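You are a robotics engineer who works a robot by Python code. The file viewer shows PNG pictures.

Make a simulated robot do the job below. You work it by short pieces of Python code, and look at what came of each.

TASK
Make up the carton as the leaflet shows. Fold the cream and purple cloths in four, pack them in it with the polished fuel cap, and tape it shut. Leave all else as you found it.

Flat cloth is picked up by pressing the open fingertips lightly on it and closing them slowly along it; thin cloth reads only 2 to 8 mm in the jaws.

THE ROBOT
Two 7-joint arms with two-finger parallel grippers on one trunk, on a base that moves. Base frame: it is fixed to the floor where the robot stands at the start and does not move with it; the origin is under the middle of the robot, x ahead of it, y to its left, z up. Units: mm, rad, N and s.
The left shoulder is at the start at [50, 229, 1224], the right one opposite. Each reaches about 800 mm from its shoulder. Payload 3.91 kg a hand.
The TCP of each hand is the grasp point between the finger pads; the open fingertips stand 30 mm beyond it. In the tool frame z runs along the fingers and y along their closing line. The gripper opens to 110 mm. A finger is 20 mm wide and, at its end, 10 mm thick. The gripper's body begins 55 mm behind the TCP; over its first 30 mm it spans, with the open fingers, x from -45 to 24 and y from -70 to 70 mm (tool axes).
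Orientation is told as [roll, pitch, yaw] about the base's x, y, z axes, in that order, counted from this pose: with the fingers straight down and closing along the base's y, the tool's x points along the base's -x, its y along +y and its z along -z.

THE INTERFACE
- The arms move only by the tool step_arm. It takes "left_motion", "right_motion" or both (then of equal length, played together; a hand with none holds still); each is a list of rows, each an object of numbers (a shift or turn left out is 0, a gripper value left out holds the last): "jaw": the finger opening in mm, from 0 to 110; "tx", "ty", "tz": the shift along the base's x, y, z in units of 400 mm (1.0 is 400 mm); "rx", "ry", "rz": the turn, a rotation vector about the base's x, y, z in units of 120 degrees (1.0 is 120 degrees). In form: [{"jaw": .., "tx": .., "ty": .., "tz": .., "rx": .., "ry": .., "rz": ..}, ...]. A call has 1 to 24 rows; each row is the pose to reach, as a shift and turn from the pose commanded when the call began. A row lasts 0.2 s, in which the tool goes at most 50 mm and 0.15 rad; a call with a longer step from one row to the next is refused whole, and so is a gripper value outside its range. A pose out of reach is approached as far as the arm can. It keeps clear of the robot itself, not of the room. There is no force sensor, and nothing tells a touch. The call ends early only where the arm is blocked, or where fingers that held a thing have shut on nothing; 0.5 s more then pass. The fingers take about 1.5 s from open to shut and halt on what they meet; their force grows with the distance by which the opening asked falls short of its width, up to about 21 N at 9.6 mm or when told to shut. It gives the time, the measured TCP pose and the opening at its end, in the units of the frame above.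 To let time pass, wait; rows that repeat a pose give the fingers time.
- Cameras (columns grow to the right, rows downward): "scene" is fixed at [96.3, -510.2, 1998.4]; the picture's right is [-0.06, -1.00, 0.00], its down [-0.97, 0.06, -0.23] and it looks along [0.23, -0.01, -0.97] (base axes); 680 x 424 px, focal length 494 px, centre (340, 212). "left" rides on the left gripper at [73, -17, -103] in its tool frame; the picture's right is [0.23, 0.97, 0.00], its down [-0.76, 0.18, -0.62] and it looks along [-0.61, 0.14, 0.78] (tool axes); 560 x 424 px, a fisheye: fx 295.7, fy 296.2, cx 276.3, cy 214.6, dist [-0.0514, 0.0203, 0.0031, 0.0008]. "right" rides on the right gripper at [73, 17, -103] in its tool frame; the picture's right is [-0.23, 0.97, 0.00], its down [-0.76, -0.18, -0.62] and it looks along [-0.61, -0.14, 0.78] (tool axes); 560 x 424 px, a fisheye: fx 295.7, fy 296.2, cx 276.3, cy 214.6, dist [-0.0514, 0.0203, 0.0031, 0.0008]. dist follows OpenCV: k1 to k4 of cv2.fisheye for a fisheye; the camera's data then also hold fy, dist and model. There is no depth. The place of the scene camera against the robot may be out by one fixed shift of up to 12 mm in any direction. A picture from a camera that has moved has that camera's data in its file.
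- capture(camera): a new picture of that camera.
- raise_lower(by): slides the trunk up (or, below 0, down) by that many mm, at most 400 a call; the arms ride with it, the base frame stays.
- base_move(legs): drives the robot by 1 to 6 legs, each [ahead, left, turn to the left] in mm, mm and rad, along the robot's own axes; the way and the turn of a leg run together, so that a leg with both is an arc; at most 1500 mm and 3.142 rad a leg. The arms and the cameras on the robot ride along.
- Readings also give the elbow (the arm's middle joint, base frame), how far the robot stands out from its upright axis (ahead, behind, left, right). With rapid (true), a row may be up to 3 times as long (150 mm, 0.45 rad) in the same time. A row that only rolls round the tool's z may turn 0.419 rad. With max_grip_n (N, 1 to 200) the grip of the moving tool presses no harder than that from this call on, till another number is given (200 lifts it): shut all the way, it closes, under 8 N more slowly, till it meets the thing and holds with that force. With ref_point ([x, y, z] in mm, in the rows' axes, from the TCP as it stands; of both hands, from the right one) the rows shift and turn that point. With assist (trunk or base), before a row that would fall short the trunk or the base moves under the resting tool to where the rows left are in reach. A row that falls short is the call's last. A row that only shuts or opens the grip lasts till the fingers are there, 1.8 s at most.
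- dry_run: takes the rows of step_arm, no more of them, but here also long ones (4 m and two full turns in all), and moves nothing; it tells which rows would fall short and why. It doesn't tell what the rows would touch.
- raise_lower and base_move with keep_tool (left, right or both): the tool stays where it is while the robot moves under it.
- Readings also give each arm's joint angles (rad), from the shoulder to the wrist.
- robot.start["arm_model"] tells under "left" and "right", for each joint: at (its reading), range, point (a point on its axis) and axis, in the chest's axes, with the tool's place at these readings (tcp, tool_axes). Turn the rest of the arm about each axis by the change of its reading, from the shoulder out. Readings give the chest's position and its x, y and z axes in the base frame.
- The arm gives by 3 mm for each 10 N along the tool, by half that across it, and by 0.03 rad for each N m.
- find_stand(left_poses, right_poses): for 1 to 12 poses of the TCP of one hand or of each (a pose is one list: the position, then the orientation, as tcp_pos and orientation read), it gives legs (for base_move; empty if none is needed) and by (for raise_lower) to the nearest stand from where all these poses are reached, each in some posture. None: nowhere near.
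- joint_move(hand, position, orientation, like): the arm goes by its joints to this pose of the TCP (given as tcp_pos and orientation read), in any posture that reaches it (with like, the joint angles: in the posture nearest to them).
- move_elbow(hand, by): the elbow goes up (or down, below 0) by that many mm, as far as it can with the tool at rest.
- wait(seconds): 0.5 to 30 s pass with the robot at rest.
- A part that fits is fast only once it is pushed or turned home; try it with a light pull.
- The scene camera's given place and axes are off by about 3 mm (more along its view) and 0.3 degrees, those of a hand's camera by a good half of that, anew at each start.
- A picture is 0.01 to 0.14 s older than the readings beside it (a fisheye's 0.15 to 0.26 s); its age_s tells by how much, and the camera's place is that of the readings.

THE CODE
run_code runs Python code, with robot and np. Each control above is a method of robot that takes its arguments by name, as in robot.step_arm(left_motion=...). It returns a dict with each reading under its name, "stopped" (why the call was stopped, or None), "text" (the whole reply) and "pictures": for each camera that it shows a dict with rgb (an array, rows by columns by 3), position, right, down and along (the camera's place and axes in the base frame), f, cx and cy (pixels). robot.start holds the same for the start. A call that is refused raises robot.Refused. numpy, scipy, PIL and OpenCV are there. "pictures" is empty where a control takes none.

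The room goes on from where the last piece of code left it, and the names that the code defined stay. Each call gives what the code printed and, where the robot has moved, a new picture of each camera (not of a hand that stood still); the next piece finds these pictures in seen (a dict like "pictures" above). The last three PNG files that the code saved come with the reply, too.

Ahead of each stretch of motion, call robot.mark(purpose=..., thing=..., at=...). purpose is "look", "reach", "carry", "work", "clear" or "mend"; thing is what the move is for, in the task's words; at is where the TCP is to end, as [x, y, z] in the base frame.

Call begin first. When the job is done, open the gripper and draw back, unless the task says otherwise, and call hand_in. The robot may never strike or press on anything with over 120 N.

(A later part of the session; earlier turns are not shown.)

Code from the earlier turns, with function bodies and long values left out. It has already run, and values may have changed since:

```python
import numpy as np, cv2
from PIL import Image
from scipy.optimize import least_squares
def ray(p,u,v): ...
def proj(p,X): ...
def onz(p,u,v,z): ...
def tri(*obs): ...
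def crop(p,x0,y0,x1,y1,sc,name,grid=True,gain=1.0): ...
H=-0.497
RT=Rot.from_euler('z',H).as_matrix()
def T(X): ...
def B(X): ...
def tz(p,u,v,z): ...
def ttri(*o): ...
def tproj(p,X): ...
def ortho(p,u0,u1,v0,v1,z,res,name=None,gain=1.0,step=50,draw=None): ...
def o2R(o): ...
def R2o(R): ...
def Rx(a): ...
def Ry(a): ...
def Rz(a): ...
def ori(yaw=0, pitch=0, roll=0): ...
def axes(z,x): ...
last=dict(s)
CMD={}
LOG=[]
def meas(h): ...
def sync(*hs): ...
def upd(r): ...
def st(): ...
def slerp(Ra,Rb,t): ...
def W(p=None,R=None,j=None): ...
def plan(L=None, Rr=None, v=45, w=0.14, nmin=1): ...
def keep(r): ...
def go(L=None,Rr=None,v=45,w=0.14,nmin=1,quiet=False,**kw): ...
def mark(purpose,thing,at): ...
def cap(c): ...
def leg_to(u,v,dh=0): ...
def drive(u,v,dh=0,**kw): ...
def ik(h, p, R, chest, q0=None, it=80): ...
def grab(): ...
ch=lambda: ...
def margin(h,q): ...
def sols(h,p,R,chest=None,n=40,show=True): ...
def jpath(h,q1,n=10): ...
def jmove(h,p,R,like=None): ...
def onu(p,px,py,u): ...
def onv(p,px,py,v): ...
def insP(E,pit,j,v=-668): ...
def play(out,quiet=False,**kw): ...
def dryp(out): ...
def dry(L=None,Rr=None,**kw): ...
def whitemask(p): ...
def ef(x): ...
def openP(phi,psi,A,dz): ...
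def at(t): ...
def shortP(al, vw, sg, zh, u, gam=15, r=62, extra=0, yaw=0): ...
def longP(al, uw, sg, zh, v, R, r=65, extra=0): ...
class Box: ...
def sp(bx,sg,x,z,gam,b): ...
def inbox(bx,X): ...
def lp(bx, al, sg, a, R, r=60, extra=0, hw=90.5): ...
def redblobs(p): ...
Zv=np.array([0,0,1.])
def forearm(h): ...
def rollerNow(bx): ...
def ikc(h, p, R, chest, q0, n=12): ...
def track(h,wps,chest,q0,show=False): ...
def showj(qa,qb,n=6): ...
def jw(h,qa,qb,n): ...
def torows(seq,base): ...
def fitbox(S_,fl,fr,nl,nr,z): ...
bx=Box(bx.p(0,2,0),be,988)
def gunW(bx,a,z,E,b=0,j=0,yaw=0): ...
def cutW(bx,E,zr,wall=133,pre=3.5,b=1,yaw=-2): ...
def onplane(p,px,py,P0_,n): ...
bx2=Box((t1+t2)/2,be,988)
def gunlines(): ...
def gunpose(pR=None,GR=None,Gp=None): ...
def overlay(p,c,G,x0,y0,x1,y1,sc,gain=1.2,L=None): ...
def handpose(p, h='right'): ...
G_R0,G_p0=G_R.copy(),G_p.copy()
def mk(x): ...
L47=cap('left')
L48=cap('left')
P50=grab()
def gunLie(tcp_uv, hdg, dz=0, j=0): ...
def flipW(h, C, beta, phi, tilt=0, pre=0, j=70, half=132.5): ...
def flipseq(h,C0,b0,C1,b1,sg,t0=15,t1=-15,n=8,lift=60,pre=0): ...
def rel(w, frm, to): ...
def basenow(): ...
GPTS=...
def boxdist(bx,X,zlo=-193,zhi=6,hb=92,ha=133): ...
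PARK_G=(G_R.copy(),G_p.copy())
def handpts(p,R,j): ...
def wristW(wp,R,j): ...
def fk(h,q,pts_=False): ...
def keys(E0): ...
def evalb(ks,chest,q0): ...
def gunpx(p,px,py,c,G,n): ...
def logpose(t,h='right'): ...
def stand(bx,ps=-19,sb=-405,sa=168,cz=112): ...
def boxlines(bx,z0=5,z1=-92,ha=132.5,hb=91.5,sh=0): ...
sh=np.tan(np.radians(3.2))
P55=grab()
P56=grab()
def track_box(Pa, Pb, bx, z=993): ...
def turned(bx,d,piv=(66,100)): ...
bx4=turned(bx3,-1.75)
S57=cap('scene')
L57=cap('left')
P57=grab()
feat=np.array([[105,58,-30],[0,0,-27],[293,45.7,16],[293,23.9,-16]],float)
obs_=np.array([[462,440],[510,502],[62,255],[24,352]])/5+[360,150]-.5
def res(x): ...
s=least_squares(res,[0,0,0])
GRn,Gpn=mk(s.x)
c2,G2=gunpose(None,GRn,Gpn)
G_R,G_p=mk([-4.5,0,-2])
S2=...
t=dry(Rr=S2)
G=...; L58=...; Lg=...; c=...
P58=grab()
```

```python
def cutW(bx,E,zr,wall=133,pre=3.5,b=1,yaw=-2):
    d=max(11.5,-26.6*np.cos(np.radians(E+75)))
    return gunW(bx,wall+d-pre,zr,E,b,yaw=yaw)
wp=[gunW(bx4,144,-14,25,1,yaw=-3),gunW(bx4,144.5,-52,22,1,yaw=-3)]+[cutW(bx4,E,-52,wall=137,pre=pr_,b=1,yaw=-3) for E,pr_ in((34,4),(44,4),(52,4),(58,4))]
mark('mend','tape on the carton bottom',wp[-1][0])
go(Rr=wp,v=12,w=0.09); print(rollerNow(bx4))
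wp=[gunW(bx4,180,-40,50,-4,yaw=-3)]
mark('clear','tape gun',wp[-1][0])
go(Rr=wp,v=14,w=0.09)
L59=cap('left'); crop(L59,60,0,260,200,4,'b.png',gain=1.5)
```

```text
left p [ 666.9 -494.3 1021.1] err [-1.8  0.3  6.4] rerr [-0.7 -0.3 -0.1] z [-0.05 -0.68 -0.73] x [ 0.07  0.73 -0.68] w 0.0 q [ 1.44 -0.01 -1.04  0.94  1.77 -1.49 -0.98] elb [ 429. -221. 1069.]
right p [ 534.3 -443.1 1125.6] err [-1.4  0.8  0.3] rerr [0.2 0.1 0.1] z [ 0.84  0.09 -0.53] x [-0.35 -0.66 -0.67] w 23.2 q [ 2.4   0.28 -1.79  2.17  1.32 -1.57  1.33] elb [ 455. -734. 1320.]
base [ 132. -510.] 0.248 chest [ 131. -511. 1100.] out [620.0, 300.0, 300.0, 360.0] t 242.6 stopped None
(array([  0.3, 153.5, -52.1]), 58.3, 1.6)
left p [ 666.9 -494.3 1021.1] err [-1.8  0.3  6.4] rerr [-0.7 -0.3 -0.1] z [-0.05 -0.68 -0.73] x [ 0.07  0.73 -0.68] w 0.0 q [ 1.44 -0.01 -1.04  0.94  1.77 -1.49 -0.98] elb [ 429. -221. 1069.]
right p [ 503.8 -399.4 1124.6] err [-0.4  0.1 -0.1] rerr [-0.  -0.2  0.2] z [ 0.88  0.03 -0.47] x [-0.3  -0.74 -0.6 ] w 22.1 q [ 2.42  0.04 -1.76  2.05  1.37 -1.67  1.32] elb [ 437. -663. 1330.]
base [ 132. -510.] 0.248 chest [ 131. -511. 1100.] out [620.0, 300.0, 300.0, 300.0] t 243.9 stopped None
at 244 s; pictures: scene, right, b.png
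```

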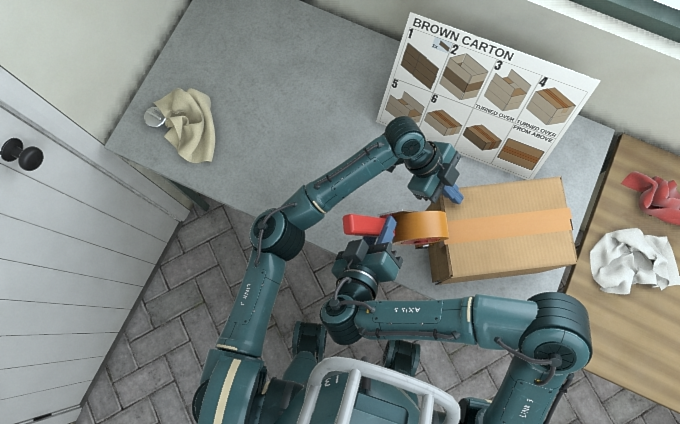

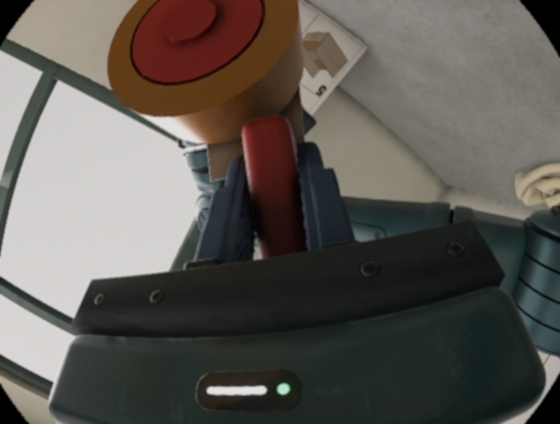

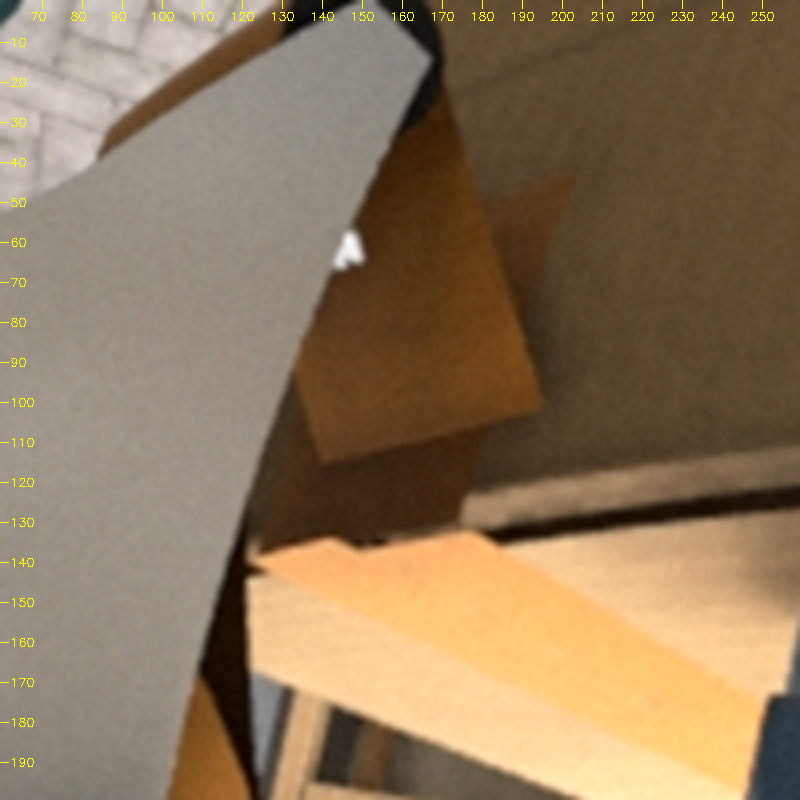

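```python
P59=grab()
crop(P59['scene'],400,195,480,275,12,'a.png',gain=1.2)
c,G=gunpose()
for q in [(194.5,101),(139.5,115)]:
    print('on wall',inbox(bx4,onplane(L59,*q,bx4.p(0,135,0),bx4.R@Rz(-3)@[0,1,0])).round(1))
print('old tape',[inbox(bx4,onplane(L59,*q,bx4.p(0,135,0),bx4.R@Rz(-3)@[0,1,0])).round(1) for q in[(175.5,124),(124,137),(202,44)]])
print('on b planes',inbox(bx4,onplane(L59,194.5,101,bx4.p(24,0,0),bx4.R[:,0])).round(1),inbox(bx4,onplane(L59,139.5,115,bx4.p(-24,0,0),bx4.R[:,0])).round(1),inbox(bx4,onplane(L59,170,22,bx4.p(24,0,0),bx4.R[:,0])).round(1))
print(rollerNow(bx4))
crop(L59,110,30,230,160,8,'b.png',gain=2.0)
```

```text
on wall [ 27.1 133.6 -15.6]
on wall [-20.6 136.1 -15. ]
old tape [array([ 17.5, 134.1,  -2.7]), array([-30.8, 136.6,  -0.7]), array([ 16.9, 134.1, -61.5])]
on b planes [ 24.  130.9 -17.7] [-24.  134.1 -16.6] [ 24.  166.8 -50.3]
(array([ -3.5, 180. , -39.9]), 49.9, 1.7)
at 244 s; pictures: a.png, b.png
```

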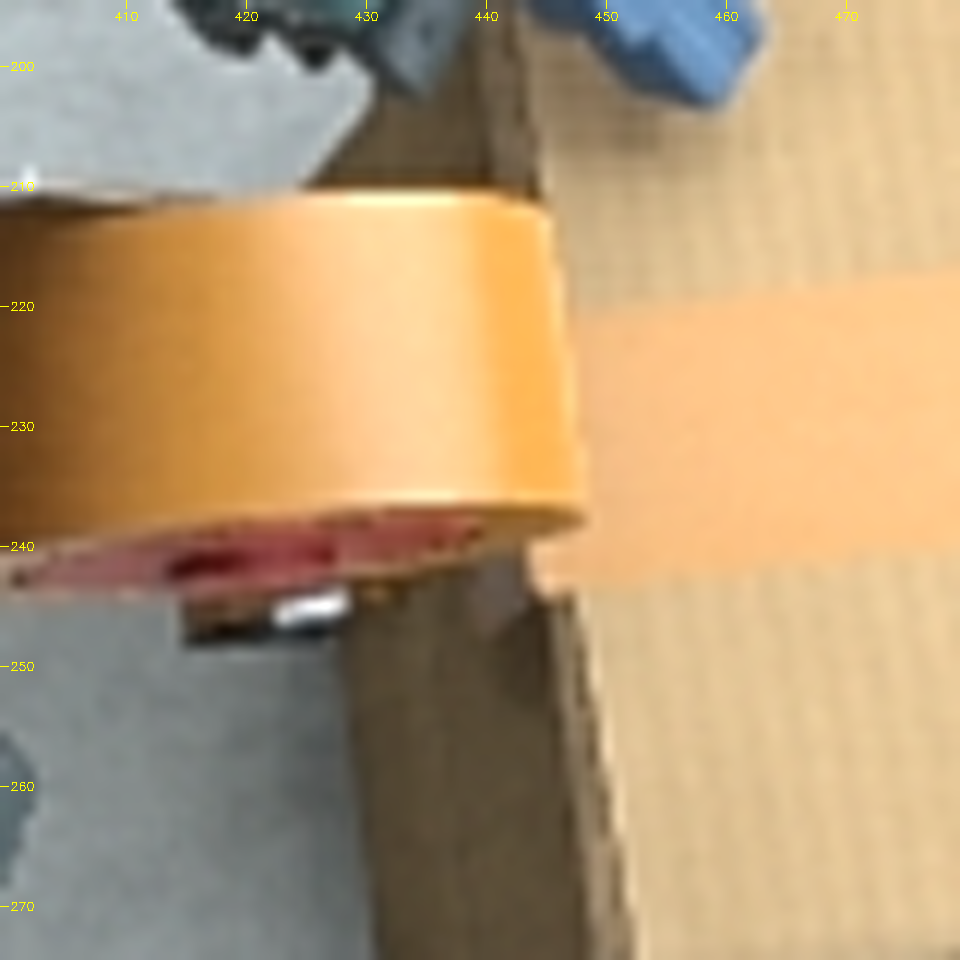

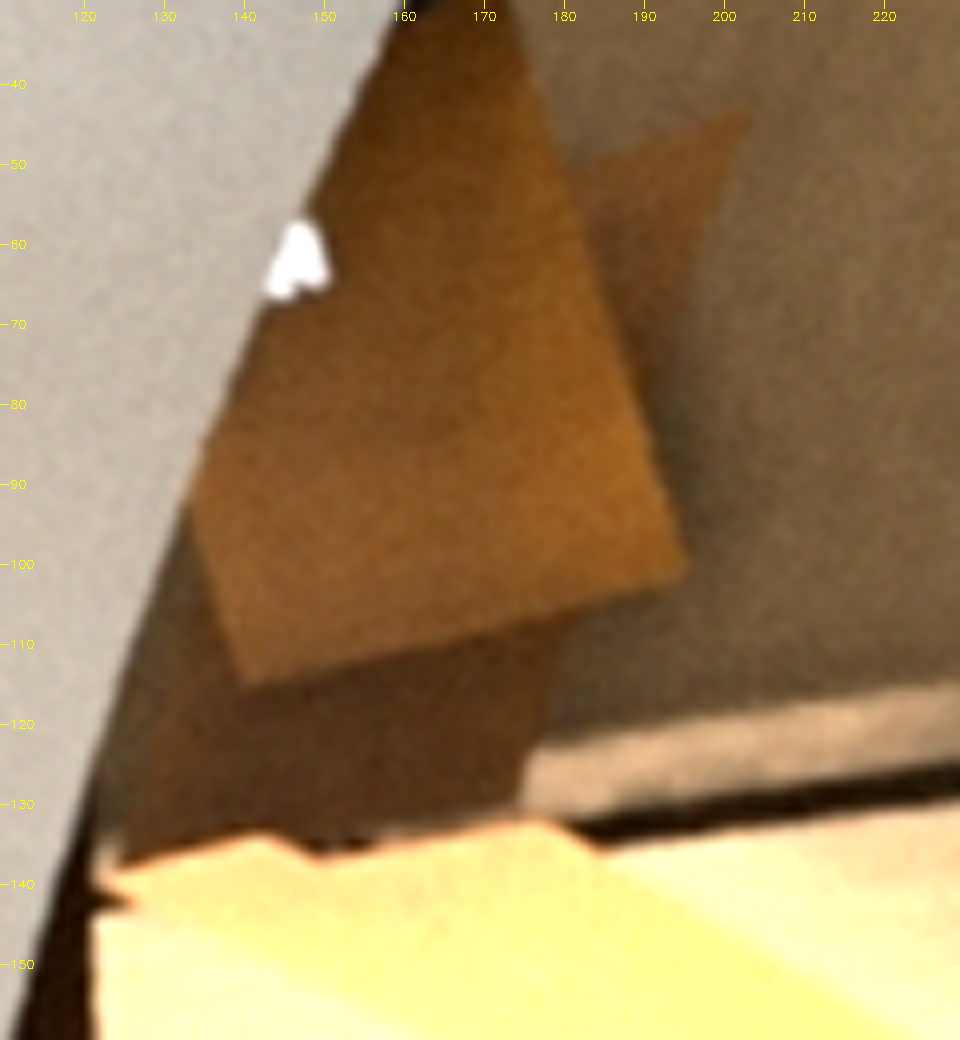

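```python
for r in LOG:
    t=r.get('time_s',0)
    if (165<t<194 or t>226) and 'right_tcp_pos' in r:
        p_,R_=T(r['right_tcp_pos']),RT.T@o2R(r['right_orientation'])
        GRp=(G_R0,G_p0) if t<184 or 226<t<235 else (PARK_G if t<200 else (G_R,G_p)); b_=bx if t<174 else bx2 if t<200 else bx4
        c,G=gunpose((p_,R_),*GRp); h=b_.R.T@G[:,0]; x=r['robot x, y, heading']
        print(t,inbox(b_,c).round(1),round(float(np.degrees(np.arctan2(h[2],h[1]))),1),r['right_width'],'wrist',(Rz(-np.degrees(x[2]-H))@(p_-190*R_[:,2]-T(r['chest position']))).round(),'L',T(r['left_tcp_pos']).round(1))
ims=[P55['right'],P56['right'],P57['right'],P58['right'],P59['right'],P50['right']]
tl_=[cv2.resize(np.clip(p['rgb'][0:200,90:340]*1.3,0,255).astype(np.uint8),None,fx=2.2,fy=2.2,interpolation=cv2.INTER_CUBIC) for p in ims]
Image.fromarray(np.vstack([np.hstack(tl_[:3]),np.hstack(tl_[3:])])).save('a.png')
crop(P58['scene'],230,250,600,424,4,'b.png',gain=1.4)
```

```text
166.3 [  0.6 111.9  15.8] 49.3 21.8 wrist [272. -23.  52.] L [ 667.5 -491.1 1021.2]
168.9 [  0.8 144.2 -14.8] 36.2 22.1 wrist [240.  64. -28.] L [ 667.9 -492.  1021. ]
170.4 [  1.  143.7 -58.9] 36.1 22.1 wrist [240.  64. -73.] L [ 667.9 -492.  1021. ]
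172.9 [ -0.2 151.7 -55.3] 61.1 22.1 wrist [280. -39.  14.] L [ 668.2 -493.  1021. ]
175.3 [  7.4 174.7 -57. ] 46.3 22.1 wrist [246.  47. -31.] L [ 668.3 -492.9 1021. ]
178.8 [  0.4 110.1  15.4] 38.4 22.1 wrist [245.  -4.  10.] L [ 668.2 -492.8 1020.8]
182.2 [  0.3 134.7 -36.2] 21.7 30.8 wrist [ 214.   77. -118.] L [ 667.7 -493.1 1020.8]
185.0 [-25.9 131.   15.9] 27.2 22.1 wrist [221.  59. -38.] L [ 668.  -492.9 1020.8]
187.8 [  1.1 145.1  -4.1] 22.2 21.8 wrist [205.  67. -90.] L [ 668.1 -492.9 1020.8]
189.2 [  1.5 142.5 -47.5] 22.7 22.4 wrist [ 206.   63. -131.] L [ 668.1 -493.1 1020.8]
192.3 [  0.5 147.8 -57.9] 58.2 22.4 wrist [265. -60.  -9.] L [ 668.9 -493.2 1021.2]
193.5 [ -0.  171.7 -55.8] 50.1 22.4 wrist [237.  -2. -27.] L [ 669.1 -492.6 1021. ]
227.6 [   6.2 -139.1  -43.5] 119.0 21.8 wrist [ 439. -606.  117.] L [ 667.1 -494.2 1021.3]
229.4 [   5.4 -133.4   -9.4] 116.6 22.4 wrist [ 434. -589.  159.] L [ 666.6 -494.  1021.3]
235.3 [-14.5 112.   15.8] 41.8 21.8 wrist [241.  26. 150.] L [ 666.5 -494.1 1021.1]
237.6 [  1.4 149.7 -10.1] 35.0 22.1 wrist [224.  85.  91.] L [ 666.6 -494.3 1021.1]
242.6 [  0.3 153.5 -52.1] 58.3 23.2 wrist [248. -10. 127.] L [ 666.9 -494.3 1021.1]
243.9 [ -3.5 180.  -39.9] 49.9 22.1 wrist [225.  53. 115.] L [ 666.9 -494.3 1021.1]
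at 244 s; pictures: a.png, b.png
```

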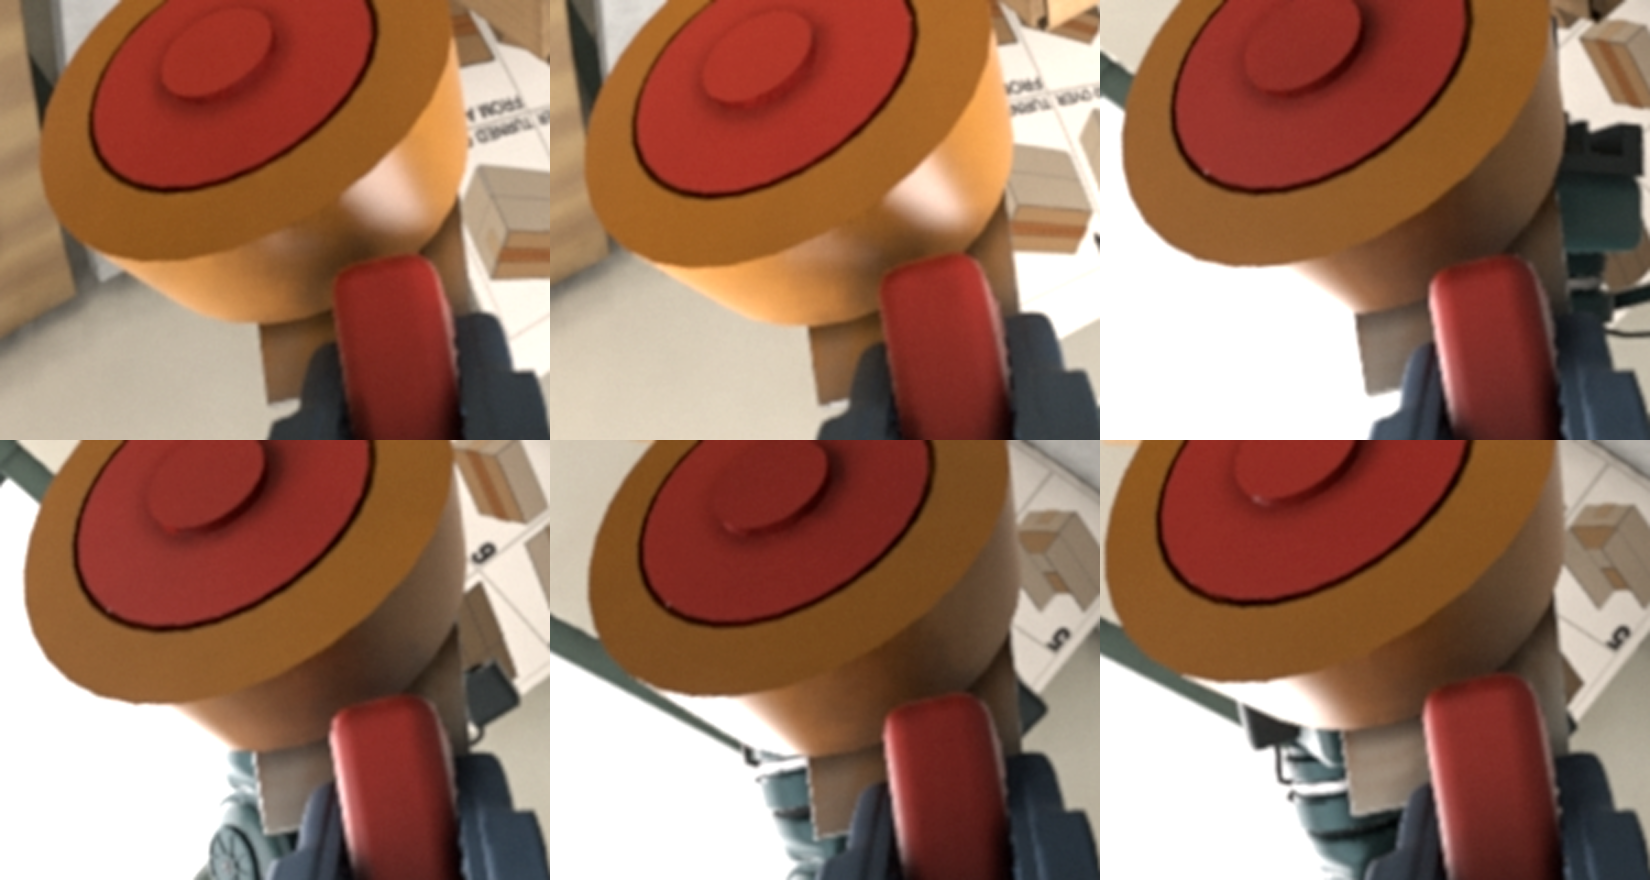

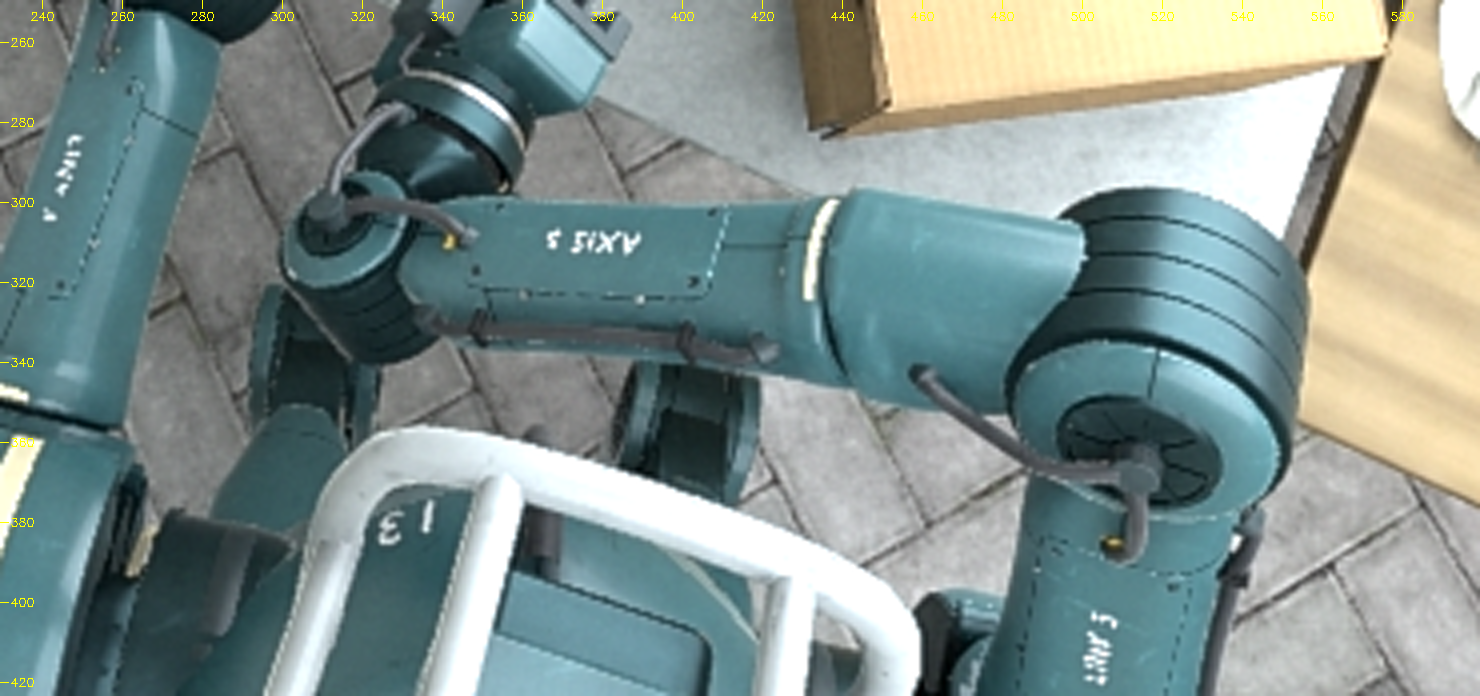

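```python
chest=np.r_[ch(),basenow()[2]]
def armpts(h,q,chest):
    _,_,P,_=fk(h,q,True); Rc=Rz(np.degrees(chest[3])); return P@Rc.T+chest[:3]
def segd(X,a,b):
    t=np.clip(((X-a)@(b-a))/((b-a)@(b-a)),0,1); return np.linalg.norm(X-a-t[...,None]*(b-a),axis=-1)
def nullmove(h,q,p,R,chest,step):
    pos,Rr,P,A=fk(h,q,True); J=np.r_[np.cross(A,pos-P).T/300,A.T]; N=np.linalg.svd(J)[2][-1]; N*=np.sign(N[2])
    return ik(h,p,R,chest,q+N*step)[0]
q=np.array(last['left_joint angles']); pL,RL_=meas('left')
for k in range(8):
    P=armpts('left',q,chest); o=[]
    for key in[(144,-12,33),(144,-50,28),(144,-50,22),(150,-50,54)]:
        w=gunW(bx4,*key,1,yaw=-3); c,G=gunpose(w[:2]); X=np.vstack([c+GPTS@G.T,handpts(w[0],w[1],22)])
        o.append(round(min(segd(X,P[3],P[5]).min(),segd(X,P[1],P[3]).min())))
    print(q.round(2),P[3].round(),o); q=nullmove('left',q,pL,RL_,chest,-.25)
```

```text
[ 1.44 -0.01 -1.04  0.94  1.77 -1.49 -0.98] [ 428. -220. 1069.] [65, 29, 25, 100]
[ 1.51  0.02 -1.2   0.93  1.93 -1.42 -1.01] [ 427. -212. 1088.] [58, 35, 34, 97]
[ 1.58  0.04 -1.35  0.93  2.08 -1.35 -1.04] [ 426. -206. 1108.] [52, 42, 43, 94]
[ 1.66  0.05 -1.51  0.93  2.25 -1.28 -1.08] [ 424. -204. 1128.] [47, 48, 42, 90]
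[ 1.73  0.05 -1.66  0.93  2.41 -1.23 -1.14] [ 422. -205. 1148.] [43, 54, 42, 86]
[ 1.8   0.04 -1.81  0.93  2.58 -1.18 -1.2 ] [ 419. -209. 1167.] [40, 59, 43, 81]
[ 1.87  0.02 -1.96  0.93  2.75 -1.15 -1.28] [ 416. -216. 1184.] [40, 57, 44, 76]
[ 1.9   0.   -2.03  0.93  2.83 -1.14 -1.31] [ 415. -220. 1192.] [39, 55, 45, 73]
at 244 s; pictures: none, as the robot has not moved
```

```python
wp=[gunW(bx4,150,-46,52,1,yaw=-3),gunW(bx4,140,-46,53,1,yaw=-3)]
mark('mend','tape on the carton bottom',wp[-1][0])
go(Rr=wp,v=[15,5],w=0.09); print(rollerNow(bx4))
L60=cap('left'); crop(L60,110,0,260,170,6,'b.png',gain=1.8)
```

```text
left p [ 666.9 -494.4 1021.1] err [-1.7  0.2  6.4] rerr [-0.8 -0.4  0. ] z [-0.05 -0.68 -0.73] x [ 0.07  0.73 -0.68] w 0.0 q [ 1.44 -0.01 -1.04  0.94  1.77 -1.49 -0.98] elb [ 429. -221. 1069.]
right p [ 532.1 -436.6 1124.6] err [-1.8  2.6  0.7] rerr [1.1 0.7 0.7] z [ 0.86  0.06 -0.51] x [-0.32 -0.7  -0.63] w 23.0 q [ 2.41  0.23 -1.8   2.15  1.32 -1.59  1.3 ] elb [ 452. -720. 1324.]
base [ 132. -510.] 0.248 chest [ 131. -511. 1100.] out [620.0, 300.0, 300.0, 340.0] t 245.4 stopped None
(array([  1.8, 147.6, -47.4]), 54.4, 1.4)
at 245 s; pictures: scene, right, b.png
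```

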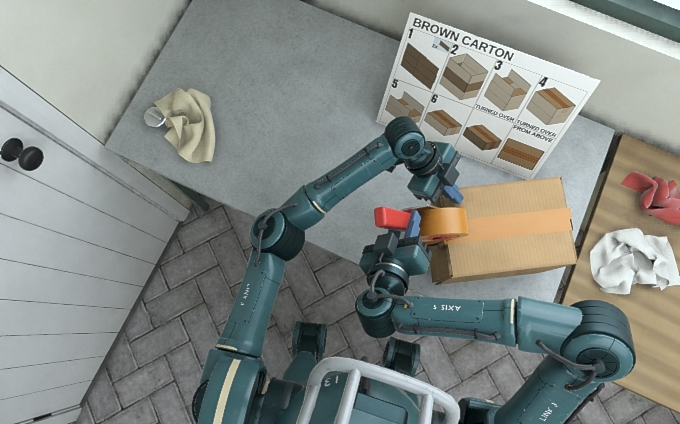

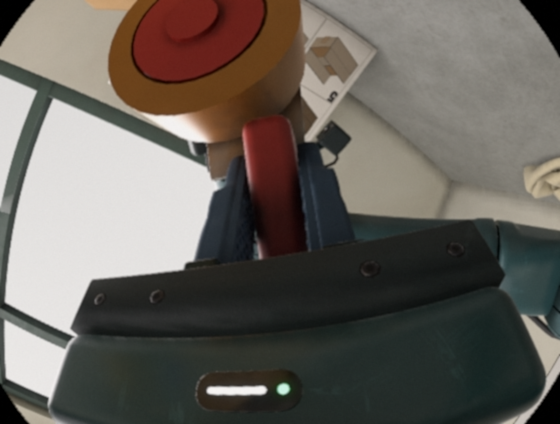

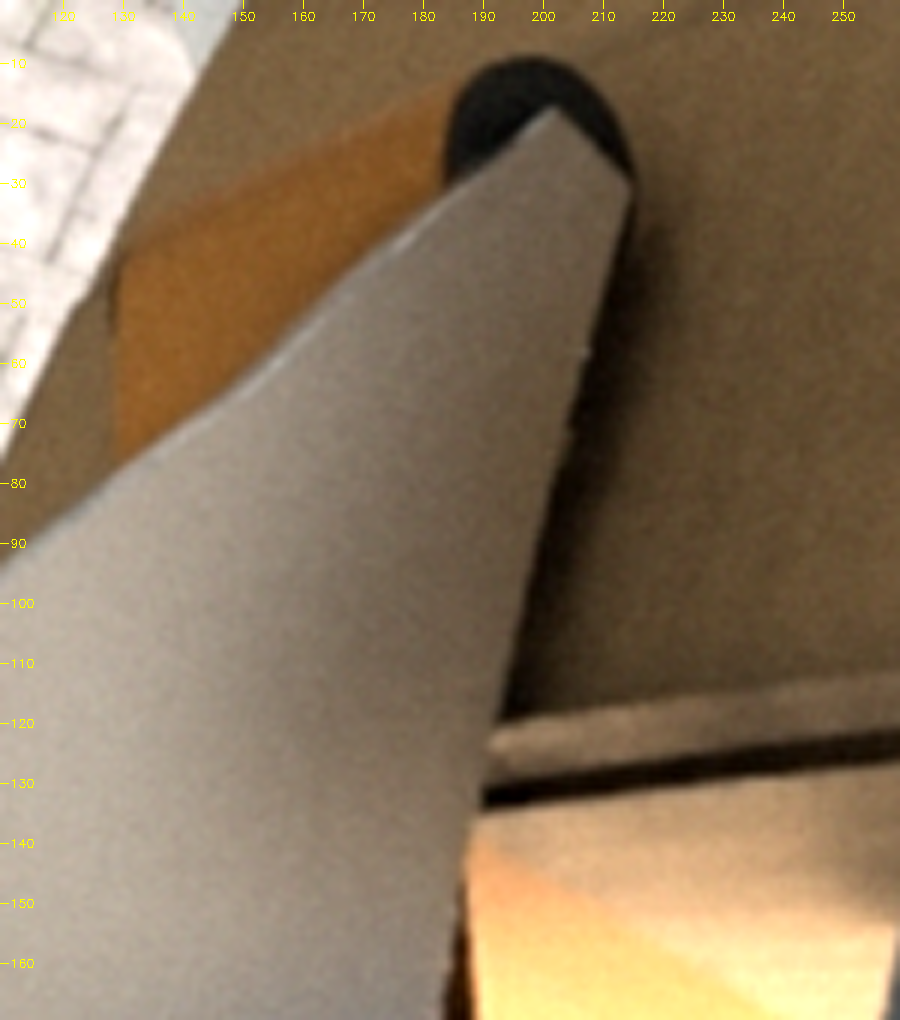

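```python
wp=[gunW(bx4,142.5,-37,63,-1,yaw=-3)]
mark('mend','tape on the carton bottom',wp[-1][0])
go(Rr=wp,v=5,w=0.05); print(rollerNow(bx4))
L61=cap('left')
wp=[gunW(bx4,178,-32,54,-8,yaw=-3)]
mark('clear','tape gun',wp[-1][0])
go(Rr=wp,v=14,w=0.09)
L62=cap('left'); crop(L61,110,0,260,170,5,'a.png',gain=1.8); crop(L62,60,0,260,200,4,'b.png',gain=1.5)
```

```text
left p [ 666.8 -495.1 1021.3] err [-1.9 -0.4  6.6] rerr [-1.  -0.3 -0.1] z [-0.05 -0.68 -0.73] x [ 0.07  0.73 -0.68] w 0.0 q [ 1.44 -0.01 -1.04  0.94  1.77 -1.49 -0.98] elb [ 429. -221. 1069.]
right p [ 545.  -465.8 1146.2] err [-1.6  1.3 -0.1] rerr [1.2 0.5 0.4] z [ 0.82  0.14 -0.56] x [-0.38 -0.6  -0.71] w 23.5 q [ 2.4   0.43 -1.75  2.19  1.34 -1.52  1.28] elb [ 456. -780. 1311.]
base [ 132. -510.] 0.248 chest [ 131. -511. 1099.] out [620.0, 300.0, 300.0, 400.0] t 247.4 stopped None
(array([ -0.5, 148.8, -38.4]), 64.3, 1.0)
left p [ 666.9 -495.  1021.3] err [-1.8 -0.3  6.6] rerr [-0.9 -0.4 -0.1] z [-0.05 -0.68 -0.73] x [ 0.07  0.73 -0.68] w 0.0 q [ 1.44 -0.01 -1.04  0.94  1.77 -1.49 -0.98] elb [ 429. -221. 1069.]
right p [ 507.4 -414.3 1139.1] err [-0.4  0.1 -0.4] rerr [ 0.1  0.1 -0. ] z [ 0.86  0.05 -0.51] x [-0.33 -0.7  -0.63] w 22.4 q [ 2.44  0.13 -1.74  2.08  1.4  -1.63  1.32] elb [ 437. -692. 1336.]
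base [ 132. -510.] 0.248 chest [ 131. -511. 1100.] out [620.0, 300.0, 300.0, 310.0] t 248.9 stopped None
at 249 s; pictures: scene, right, a.png, b.png
```

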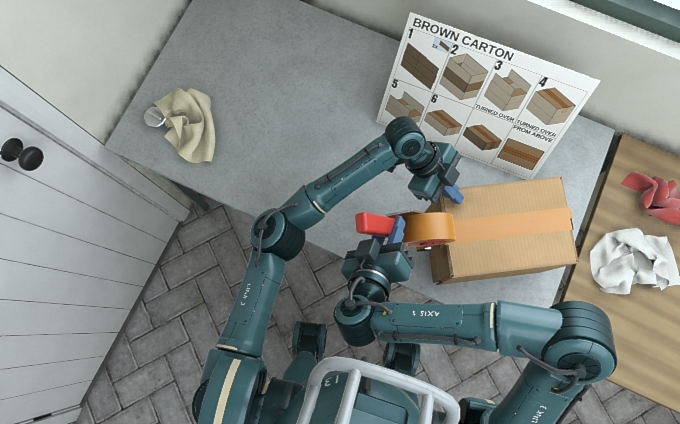

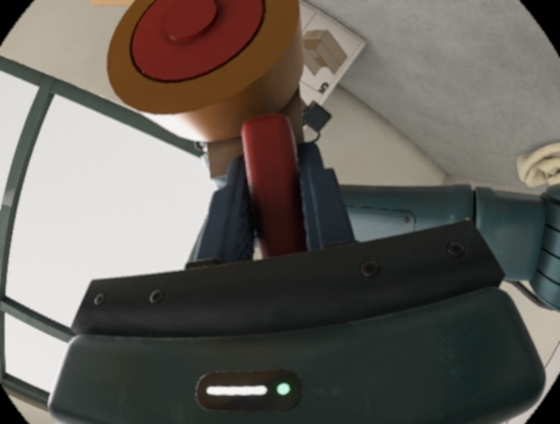

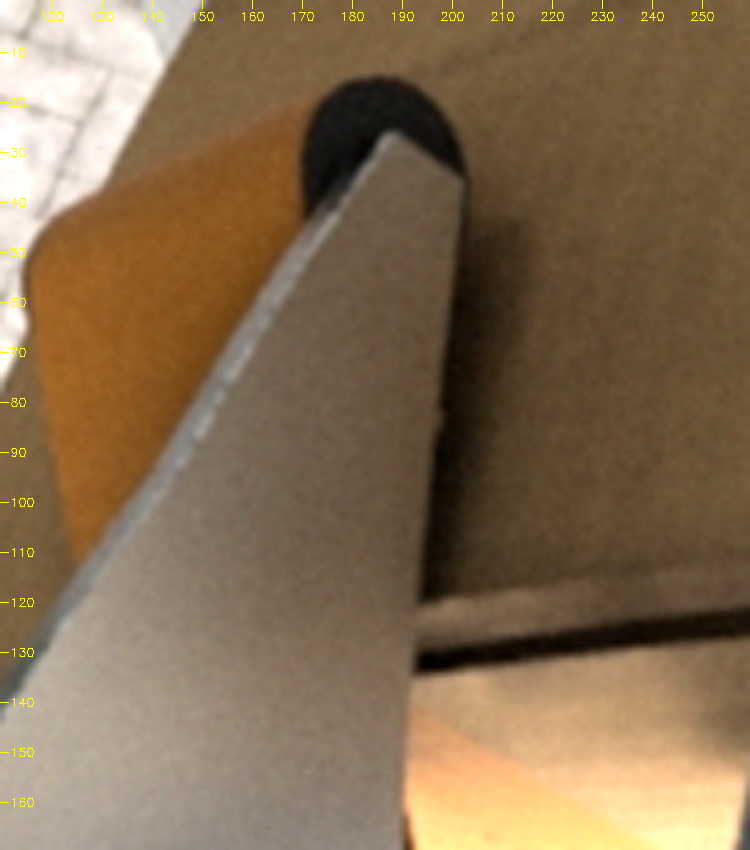

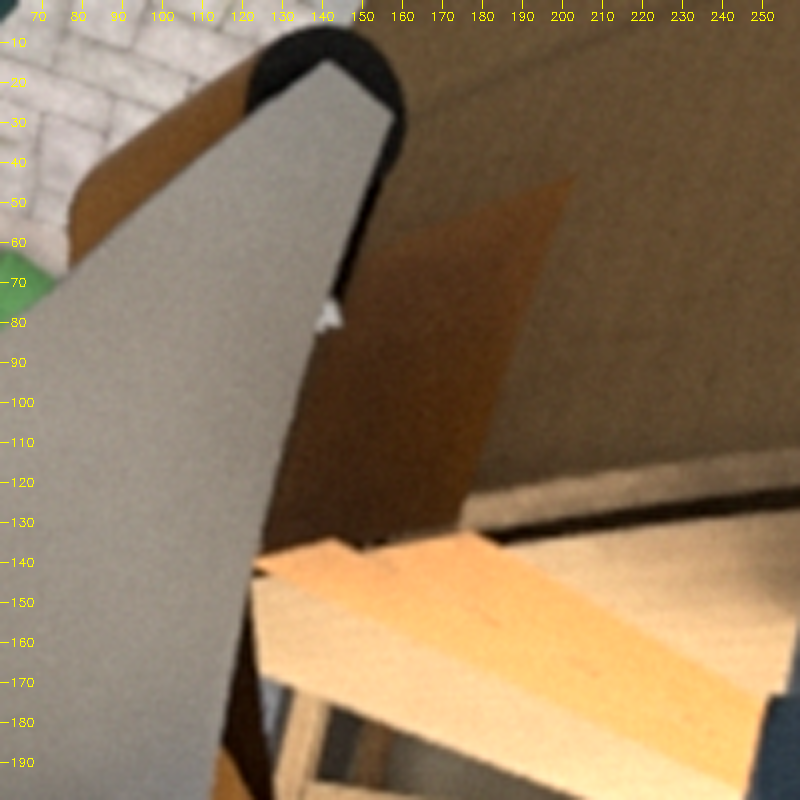

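```python
G_R,G_p=mk([-3.7,0,-1]); chest=np.r_[ch(),basenow()[2]]; B0=basenow()
park=gunLie((522,-1015),138); look=W(park[0]+[5,-5,205],park[1],0)
qa=np.array(last['right_joint angles']); qb,e,a,el=ikc('right',look[0],look[1],chest,np.array([2.0,1.2,-2.1,2.2,1.3,-1.6,-0.4]),n=10); print(qb.round(2),e,el.round())
print('park',ikc('right',park[0],park[1],chest,qb,n=6))
p,R=CMD['right']
wr=[W(p+[-30,0,62],slerp(R,look[1],.08),0),W((470,-520,1200),slerp(R,look[1],.3),0),W((470,-680,1160),slerp(R,look[1],.55),0),W((490,-850,1105),slerp(R,look[1],.8),0),look]
ST=(188,-794,.356)
l0=flipW('left',bx4.p(0,0,-68),28.5,0,15,pre=-70); l0=rel(W(l0[0]+[0,0,60],l0[1],70),ST,B0); print(l0[0])
pl_,Rl_=CMD['left']; pu=pl_+[8,50,55]
wl=[W(pu,Rl_,0)]+[W(pu*(1-t)+l0[0]*t+np.array([20,25,30])*np.sin(np.pi*t),slerp(Rl_,l0[1],t),70*t) for t in(.25,.5,.75,1)]
out=plan(wl,wr)
def clear(out,bx,gun=True,zlo=-193,zhi=6):
    qL=np.array(last['left_joint angles']); chest=np.r_[ch(),basenow()[2]]; o=[]
    for (pL,RL_,jL),(p_,R_,j_) in zip(out['left'],out['right']):
        c,G=gunpose((p_,R_)); X=handpts(p_,R_,22 if gun else j_)
        if gun: X=np.vstack([c+GPTS@G.T,X])
        XL=handpts(pL,RL_,jL); qL=ik('left',pL,RL_,chest,qL,it=20)[0]; P=armpts('left',qL,chest)
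        o.append([boxdist(bx,X,zlo,zhi),X[:,2].min(),boxdist(bx,XL,zlo,zhi),np.linalg.norm(XL[:,None]-X[None],axis=-1).min(),min(segd(X,P[3],P[5]).min(),segd(X,P[1],P[3]).min())])
    o=np.array(o).round()
    for n,r in zip(('R-box','Rzmin','L-box','L-R','R-Larm'),o.T): print(n,r.astype(int).tolist())
clear(out,bx4); print(track('right',wr,chest,qa,True)); dryp(out)
print('wall in view at',tproj(dict(P59['right']),bx4.p(0,-132,-25)))
```

```text
[ 1.7   2.1  -1.3   2.2   1.15 -1.57 -2.14] 0.4406278528774906 [  169. -1024.  1087.]
park (array([ 1.339,  2.067, -1.857,  2.206,  0.574, -0.961, -1.573]), 0.20573572661778136, 0.028909393915356962, array([  180.684, -1025.487,  1124.562]))
[ 533.133 -187.018  987.765]
R-box [35, 45, 26, 25, 31, 42, 55, 74, 94, 109, 120, 118, 114, 121, 128, 142, 163, 185, 194]
Rzmin [978, 1011, 1015, 1019, 1025, 1031, 1030, 1030, 1031, 1032, 1029, 1027, 1025, 1024, 1019, 1015, 1011, 1006, 1001]
L-box [19, 49, 59, 73, 88, 105, 118, 134, 150, 167, 180, 195, 210, 225, 237, 248, 261, 273, 286]
L-R [36, 65, 92, 111, 142, 181, 203, 237, 280, 327, 364, 406, 454, 505, 537, 571, 606, 643, 677]
R-Larm [110, 133, 181, 212, 245, 282, 327, 375, 406, 440, 469, 492, 517, 544, 568, 593, 620, 647, 672]
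    [ 2.58  0.16 -1.63  1.97  1.61 -1.65  1.02] 0.36 0.3 elb [ 405. -708. 1361.]
    [ 2.61  0.5  -1.59  2.17  1.82 -1.7   0.52] 0.31 0.1 elb [ 407. -814. 1342.]
    [ 2.68  1.06 -1.68  2.44  1.92 -1.85 -0.19] 0.08 0.3 elb [ 374. -954. 1251.]
    [ 2.94  1.56 -2.23  2.48  1.47 -1.98 -1.1 ] 0.03 54.7 elb [  328. -1017.  1117.]
    [ 2.12  2.07 -1.55  2.2   1.04 -1.76 -2.24] 0.25 0.4 elb [  197. -1022.  1033.]
(0.03, 54.7)
right hand would fall short: row 13, 14, 15, 16, 17, 18, 19 (row 13: joint 1, 4, 6 at its end (1 is at the shoulder); short by 24.0 mm and 0.07 rad; another posture of the arm reaches the last pose; with assist the robot looks for a place from which the rows are in reach)
wall in view at [ 71.535 -50.26 ]
at 249 s; pictures: scene
```

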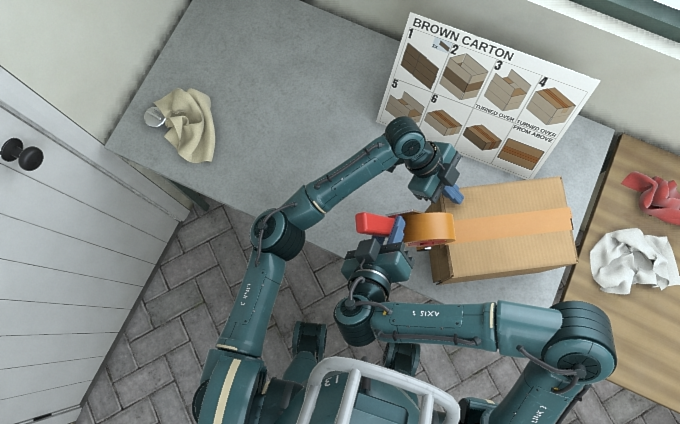

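```python
wr=[W(p+[-25,5,72],slerp(R,look[1],.08),0),wristW((440,-450,1300),slerp(R,look[1],.28),0),wristW((505,-630,1280),slerp(R,look[1],.52),0),wristW((500,-810,1235),slerp(R,look[1],.78),0),look]
out=plan(wl,wr); clear(out,bx4); print(track('right',wr,chest,qa,True)); t=dryp(out)
if 'every row' in t:
    dry(Rr=wr+[park])
```

```text
R-box [36, 52, 21, 12, 6, 5, 4, 4, 4, 17, 48, 47, 58, 70, 75, 101, 138, 162, 194]
Rzmin [983, 1021, 1013, 1006, 1000, 999, 998, 998, 998, 999, 997, 997, 996, 996, 995, 997, 999, 1000, 1001]
L-box [19, 49, 63, 83, 105, 116, 127, 140, 153, 167, 178, 189, 201, 213, 225, 240, 254, 270, 286]
L-R [36, 63, 50, 43, 61, 84, 123, 171, 205, 248, 295, 343, 394, 446, 500, 548, 591, 635, 677]
R-Larm [106, 126, 151, 152, 164, 209, 260, 313, 367, 423, 479, 533, 556, 577, 600, 616, 633, 653, 672]
    [ 2.58  0.15 -1.63  1.92  1.61 -1.65  0.99] 0.35 0.3 elb [ 404. -707. 1361.]
    [ 2.39  0.33 -1.75  1.87  1.52 -1.56  0.43] 0.44 0.0 elb [ 458. -750. 1316.]
    [ 2.35  0.95 -1.81  2.11  1.47 -1.64 -0.35] 0.37 0.1 elb [ 435. -919. 1234.]
    [ 2.12  1.59 -1.59  2.21  1.26 -1.82 -1.34] 0.19 0.1 elb [  325. -1018.  1107.]
    [ 1.73  2.1  -1.31  2.2   1.14 -1.58 -2.15] 0.31 0.2 elb [  171. -1024.  1083.]
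(0.19, 0.3)
every row is in reach
every row is in reach
at 249 s; pictures: scene
```

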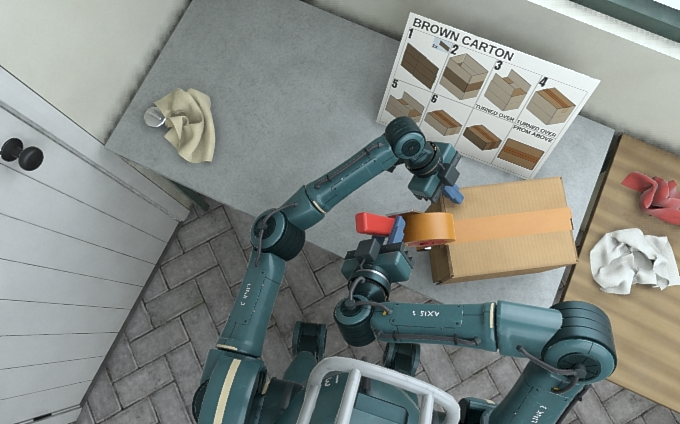

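```python
wr=[W(p+[-25,5,72],slerp(R,look[1],.08),0),wristW((425,-455,1345),slerp(R,look[1],.28),0),wristW((490,-630,1325),slerp(R,look[1],.52),0),wristW((495,-810,1275),slerp(R,look[1],.78),0),look]
out=plan(wl,wr); clear(out,bx4); t=dryp(out)
if 'every row' in t:
    mark('carry','tape gun',look[0]); play(out)
    Rq=cap('right'); q=tproj(Rq,bx4.p(0,-132,-25)); print(q)
    Image.fromarray(overlay(Rq,np.zeros(3),np.eye(3),0,130,160,400,4,gain=1.3,L=[np.array([bx4.p(0,-132,60),bx4.p(0,-132,62)])])).save('a.png')
```

```text
R-box [36, 52, 36, 42, 51, 50, 49, 49, 49, 51, 71, 89, 98, 107, 108, 114, 132, 158, 173, 194]
Rzmin [983, 1021, 1028, 1036, 1045, 1044, 1043, 1043, 1043, 1044, 1041, 1040, 1038, 1037, 1035, 1029, 1022, 1015, 1008, 1001]
L-box [19, 49, 63, 83, 105, 116, 127, 140, 153, 167, 178, 189, 201, 213, 225, 237, 248, 261, 273, 286]
L-R [36, 63, 58, 53, 87, 124, 150, 189, 233, 269, 311, 356, 403, 453, 505, 546, 579, 612, 646, 677]
R-Larm [106, 126, 161, 172, 187, 225, 270, 320, 372, 425, 480, 536, 565, 586, 608, 618, 630, 643, 658, 672]
every row is in reach
left p [ 532.9 -187.2  988.1] err [-0.2 -0.1  0.3] rerr [0.1 0.1 0. ] z [ 0.37 -0.89 -0.26] x [-0.1   0.24 -0.97] w 69.7 q [ 0.6   1.   -0.44  1.71  2.28 -1.18 -1.15] elb [171.  -0. 966.]
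right p [  526.6 -1019.1  1045.4] err [-0.4  0.9 -0.6] rerr [-0.2  0.2  0.1] z [ 0.47 -0.43 -0.77] x [ 0.58 -0.51  0.63] w 21.8 q [ 2.08  2.07 -1.53  2.21  1.05 -1.75 -2.23] elb [  195. -1022.  1036.]
base [ 132. -510.] 0.248 chest [ 133. -511. 1100.] out [520.0, 300.0, 560.0, 620.0] t 254.1 stopped None
[ 23.072 281.389]
at 254 s; pictures: scene, right, left, a.png
```

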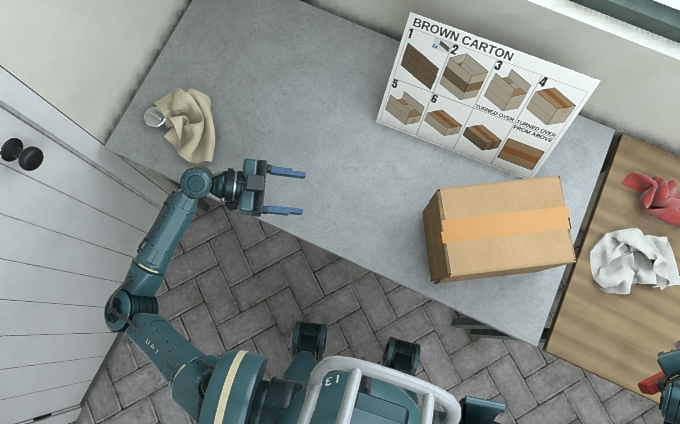

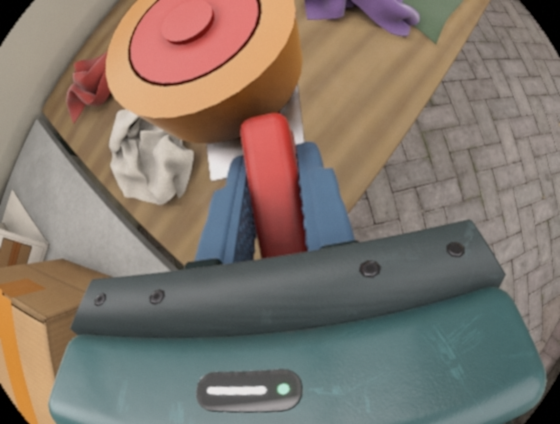

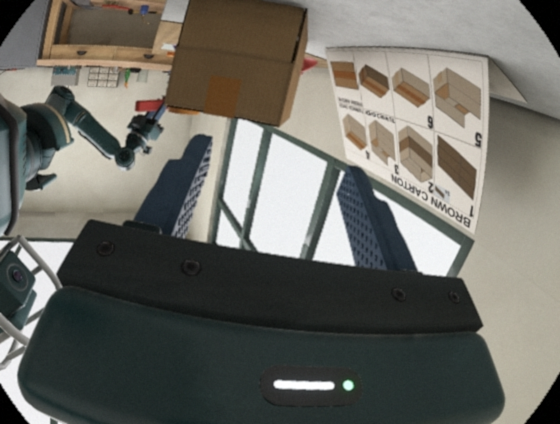

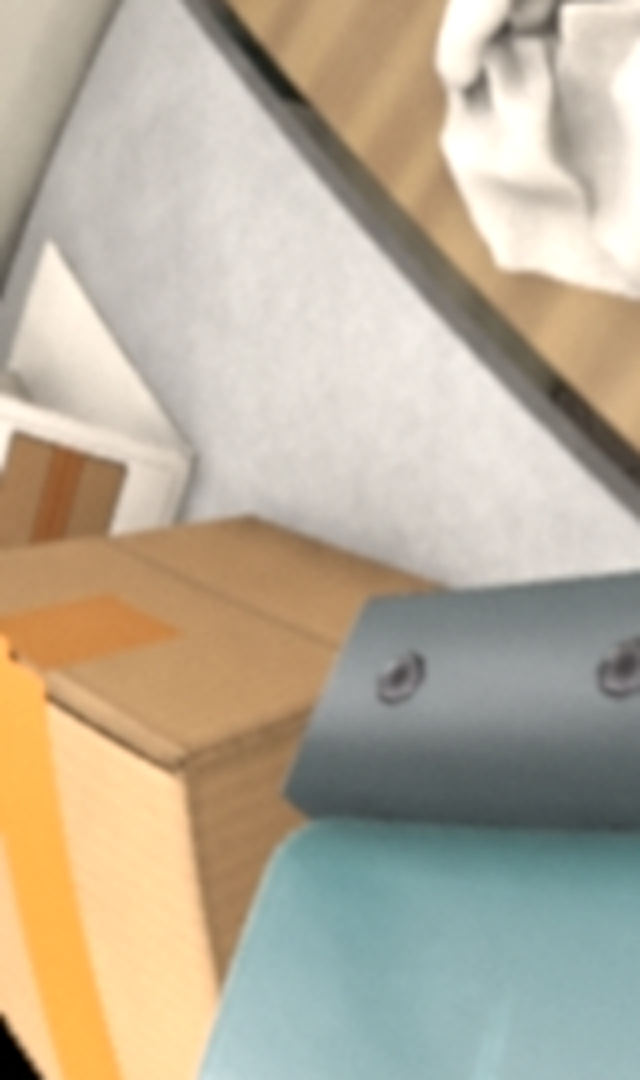

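```python
P63=grab()
G_R,G_p=mk([-2.3,0,-0.5]); park=gunLie((522,-1015),138)
mark('carry','tape gun',park[0])
go(Rr=[W(park[0]+[1,-1,40],park[1],0),W(park[0]+[0,0,8],park[1],0),W(park[0]+[0,0,-0.5],park[1],0)],v=[42,20,8])
PARK=meas('right'); PARK_G=(G_R.copy(),G_p.copy()); PARK_ST=np.r_[basenow(),ch()[2]]; PARK_Q=np.array(last['right_joint angles']); PARK_PIC=cap('right')
p,R=CMD['right']
up=W(p-55*R[:,2]+[0,0,25],R,60); hi=W(p+[45,10,190],slerp(R,ori(-90,10,0),.35),70)
print(hi[1][:,2],hi[1][:,0]); dry(Rr=[up,hi])
```

```text
left p [ 532.8 -187.   988.1] err [-0.3  0.   0.3] rerr [0.1 0.  0.1] z [ 0.37 -0.89 -0.26] x [-0.1   0.24 -0.97] w 69.7 q [ 0.6   1.   -0.44  1.71  2.28 -1.18 -1.15] elb [171.  -0. 966.]
right p [  521.4 -1014.2   840.2] err [-0.6  0.8  0.2] rerr [-0.2 -0.5  0.2] z [ 0.49 -0.44 -0.75] x [ 0.56 -0.5   0.66] w 21.8 q [ 2.02  2.28 -2.22  2.22  0.51 -1.18 -1.96] elb [  136. -1000.  1007.]
base [ 132. -510.] 0.248 chest [ 132. -511. 1100.] out [520.0, 300.0, 560.0, 620.0] t 256.6 stopped None
[ 0.525 -0.2   -0.828] [0.851 0.163 0.5  ]
every row is in reach
at 257 s; pictures: scene, right
```

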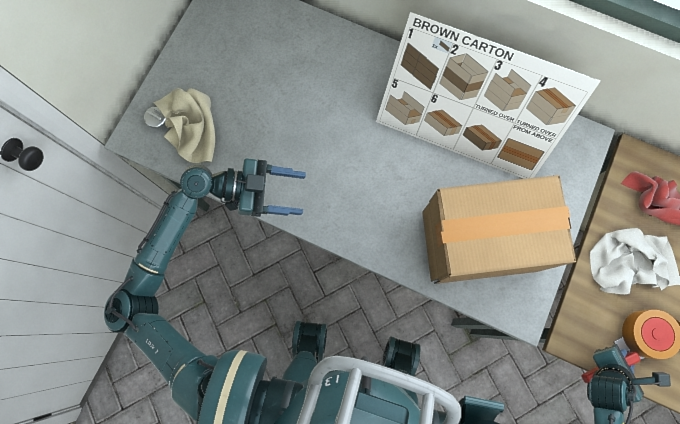

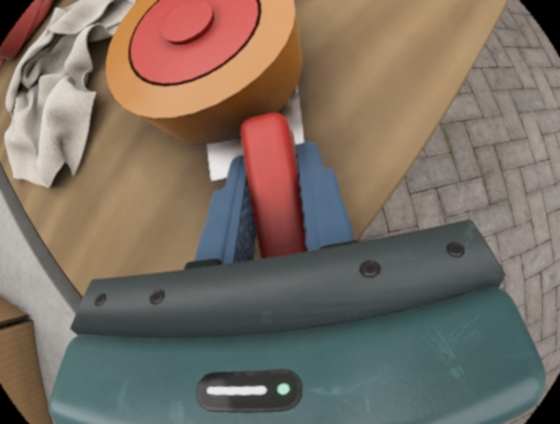

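```python
hi=W((600,-1005,1015),axes((0.15,-0.3,-0.94),(0.6,-0.75,0.3)),70)
t=dry(Rr=[up,hi])
if 'every row' in t:
    mark('clear','tape gun',hi[0])
    go(Rr=[W(None,None,60)],quiet=True); go(Rr=[up,hi],v=[30,45],quiet=True)
    mark('reach','carton',rel(hi,basenow(),ST)[0])
    drive(*ST)
```

```text
every row is in reach
left p [ 548.5 -424.4  988.2] err [0. 0. 0.] rerr [0. 0. 0.] z [ 0.46 -0.85 -0.26] x [-0.13  0.23 -0.97] w 69.7 q [ 0.59  1.   -0.44  1.71  2.28 -1.18 -1.15] elb [ 169. -279.  966.]
right p [  705.6 -1229.8  1014.8] err [0. 0. 0.] rerr [0. 0. 0.] z [ 0.18 -0.28 -0.94] x [ 0.67 -0.66  0.33] w 70.8 q [ 2.11  1.69 -1.76  1.78  1.23 -1.87 -2.  ] elb [  411. -1284.  1088.]
base [ 186. -793.] 0.356 chest [ 187. -791. 1100.] out [520.0, 300.0, 560.0, 650.0] t 262.9 stopped None
at 263 s; pictures: scene, right, left
```

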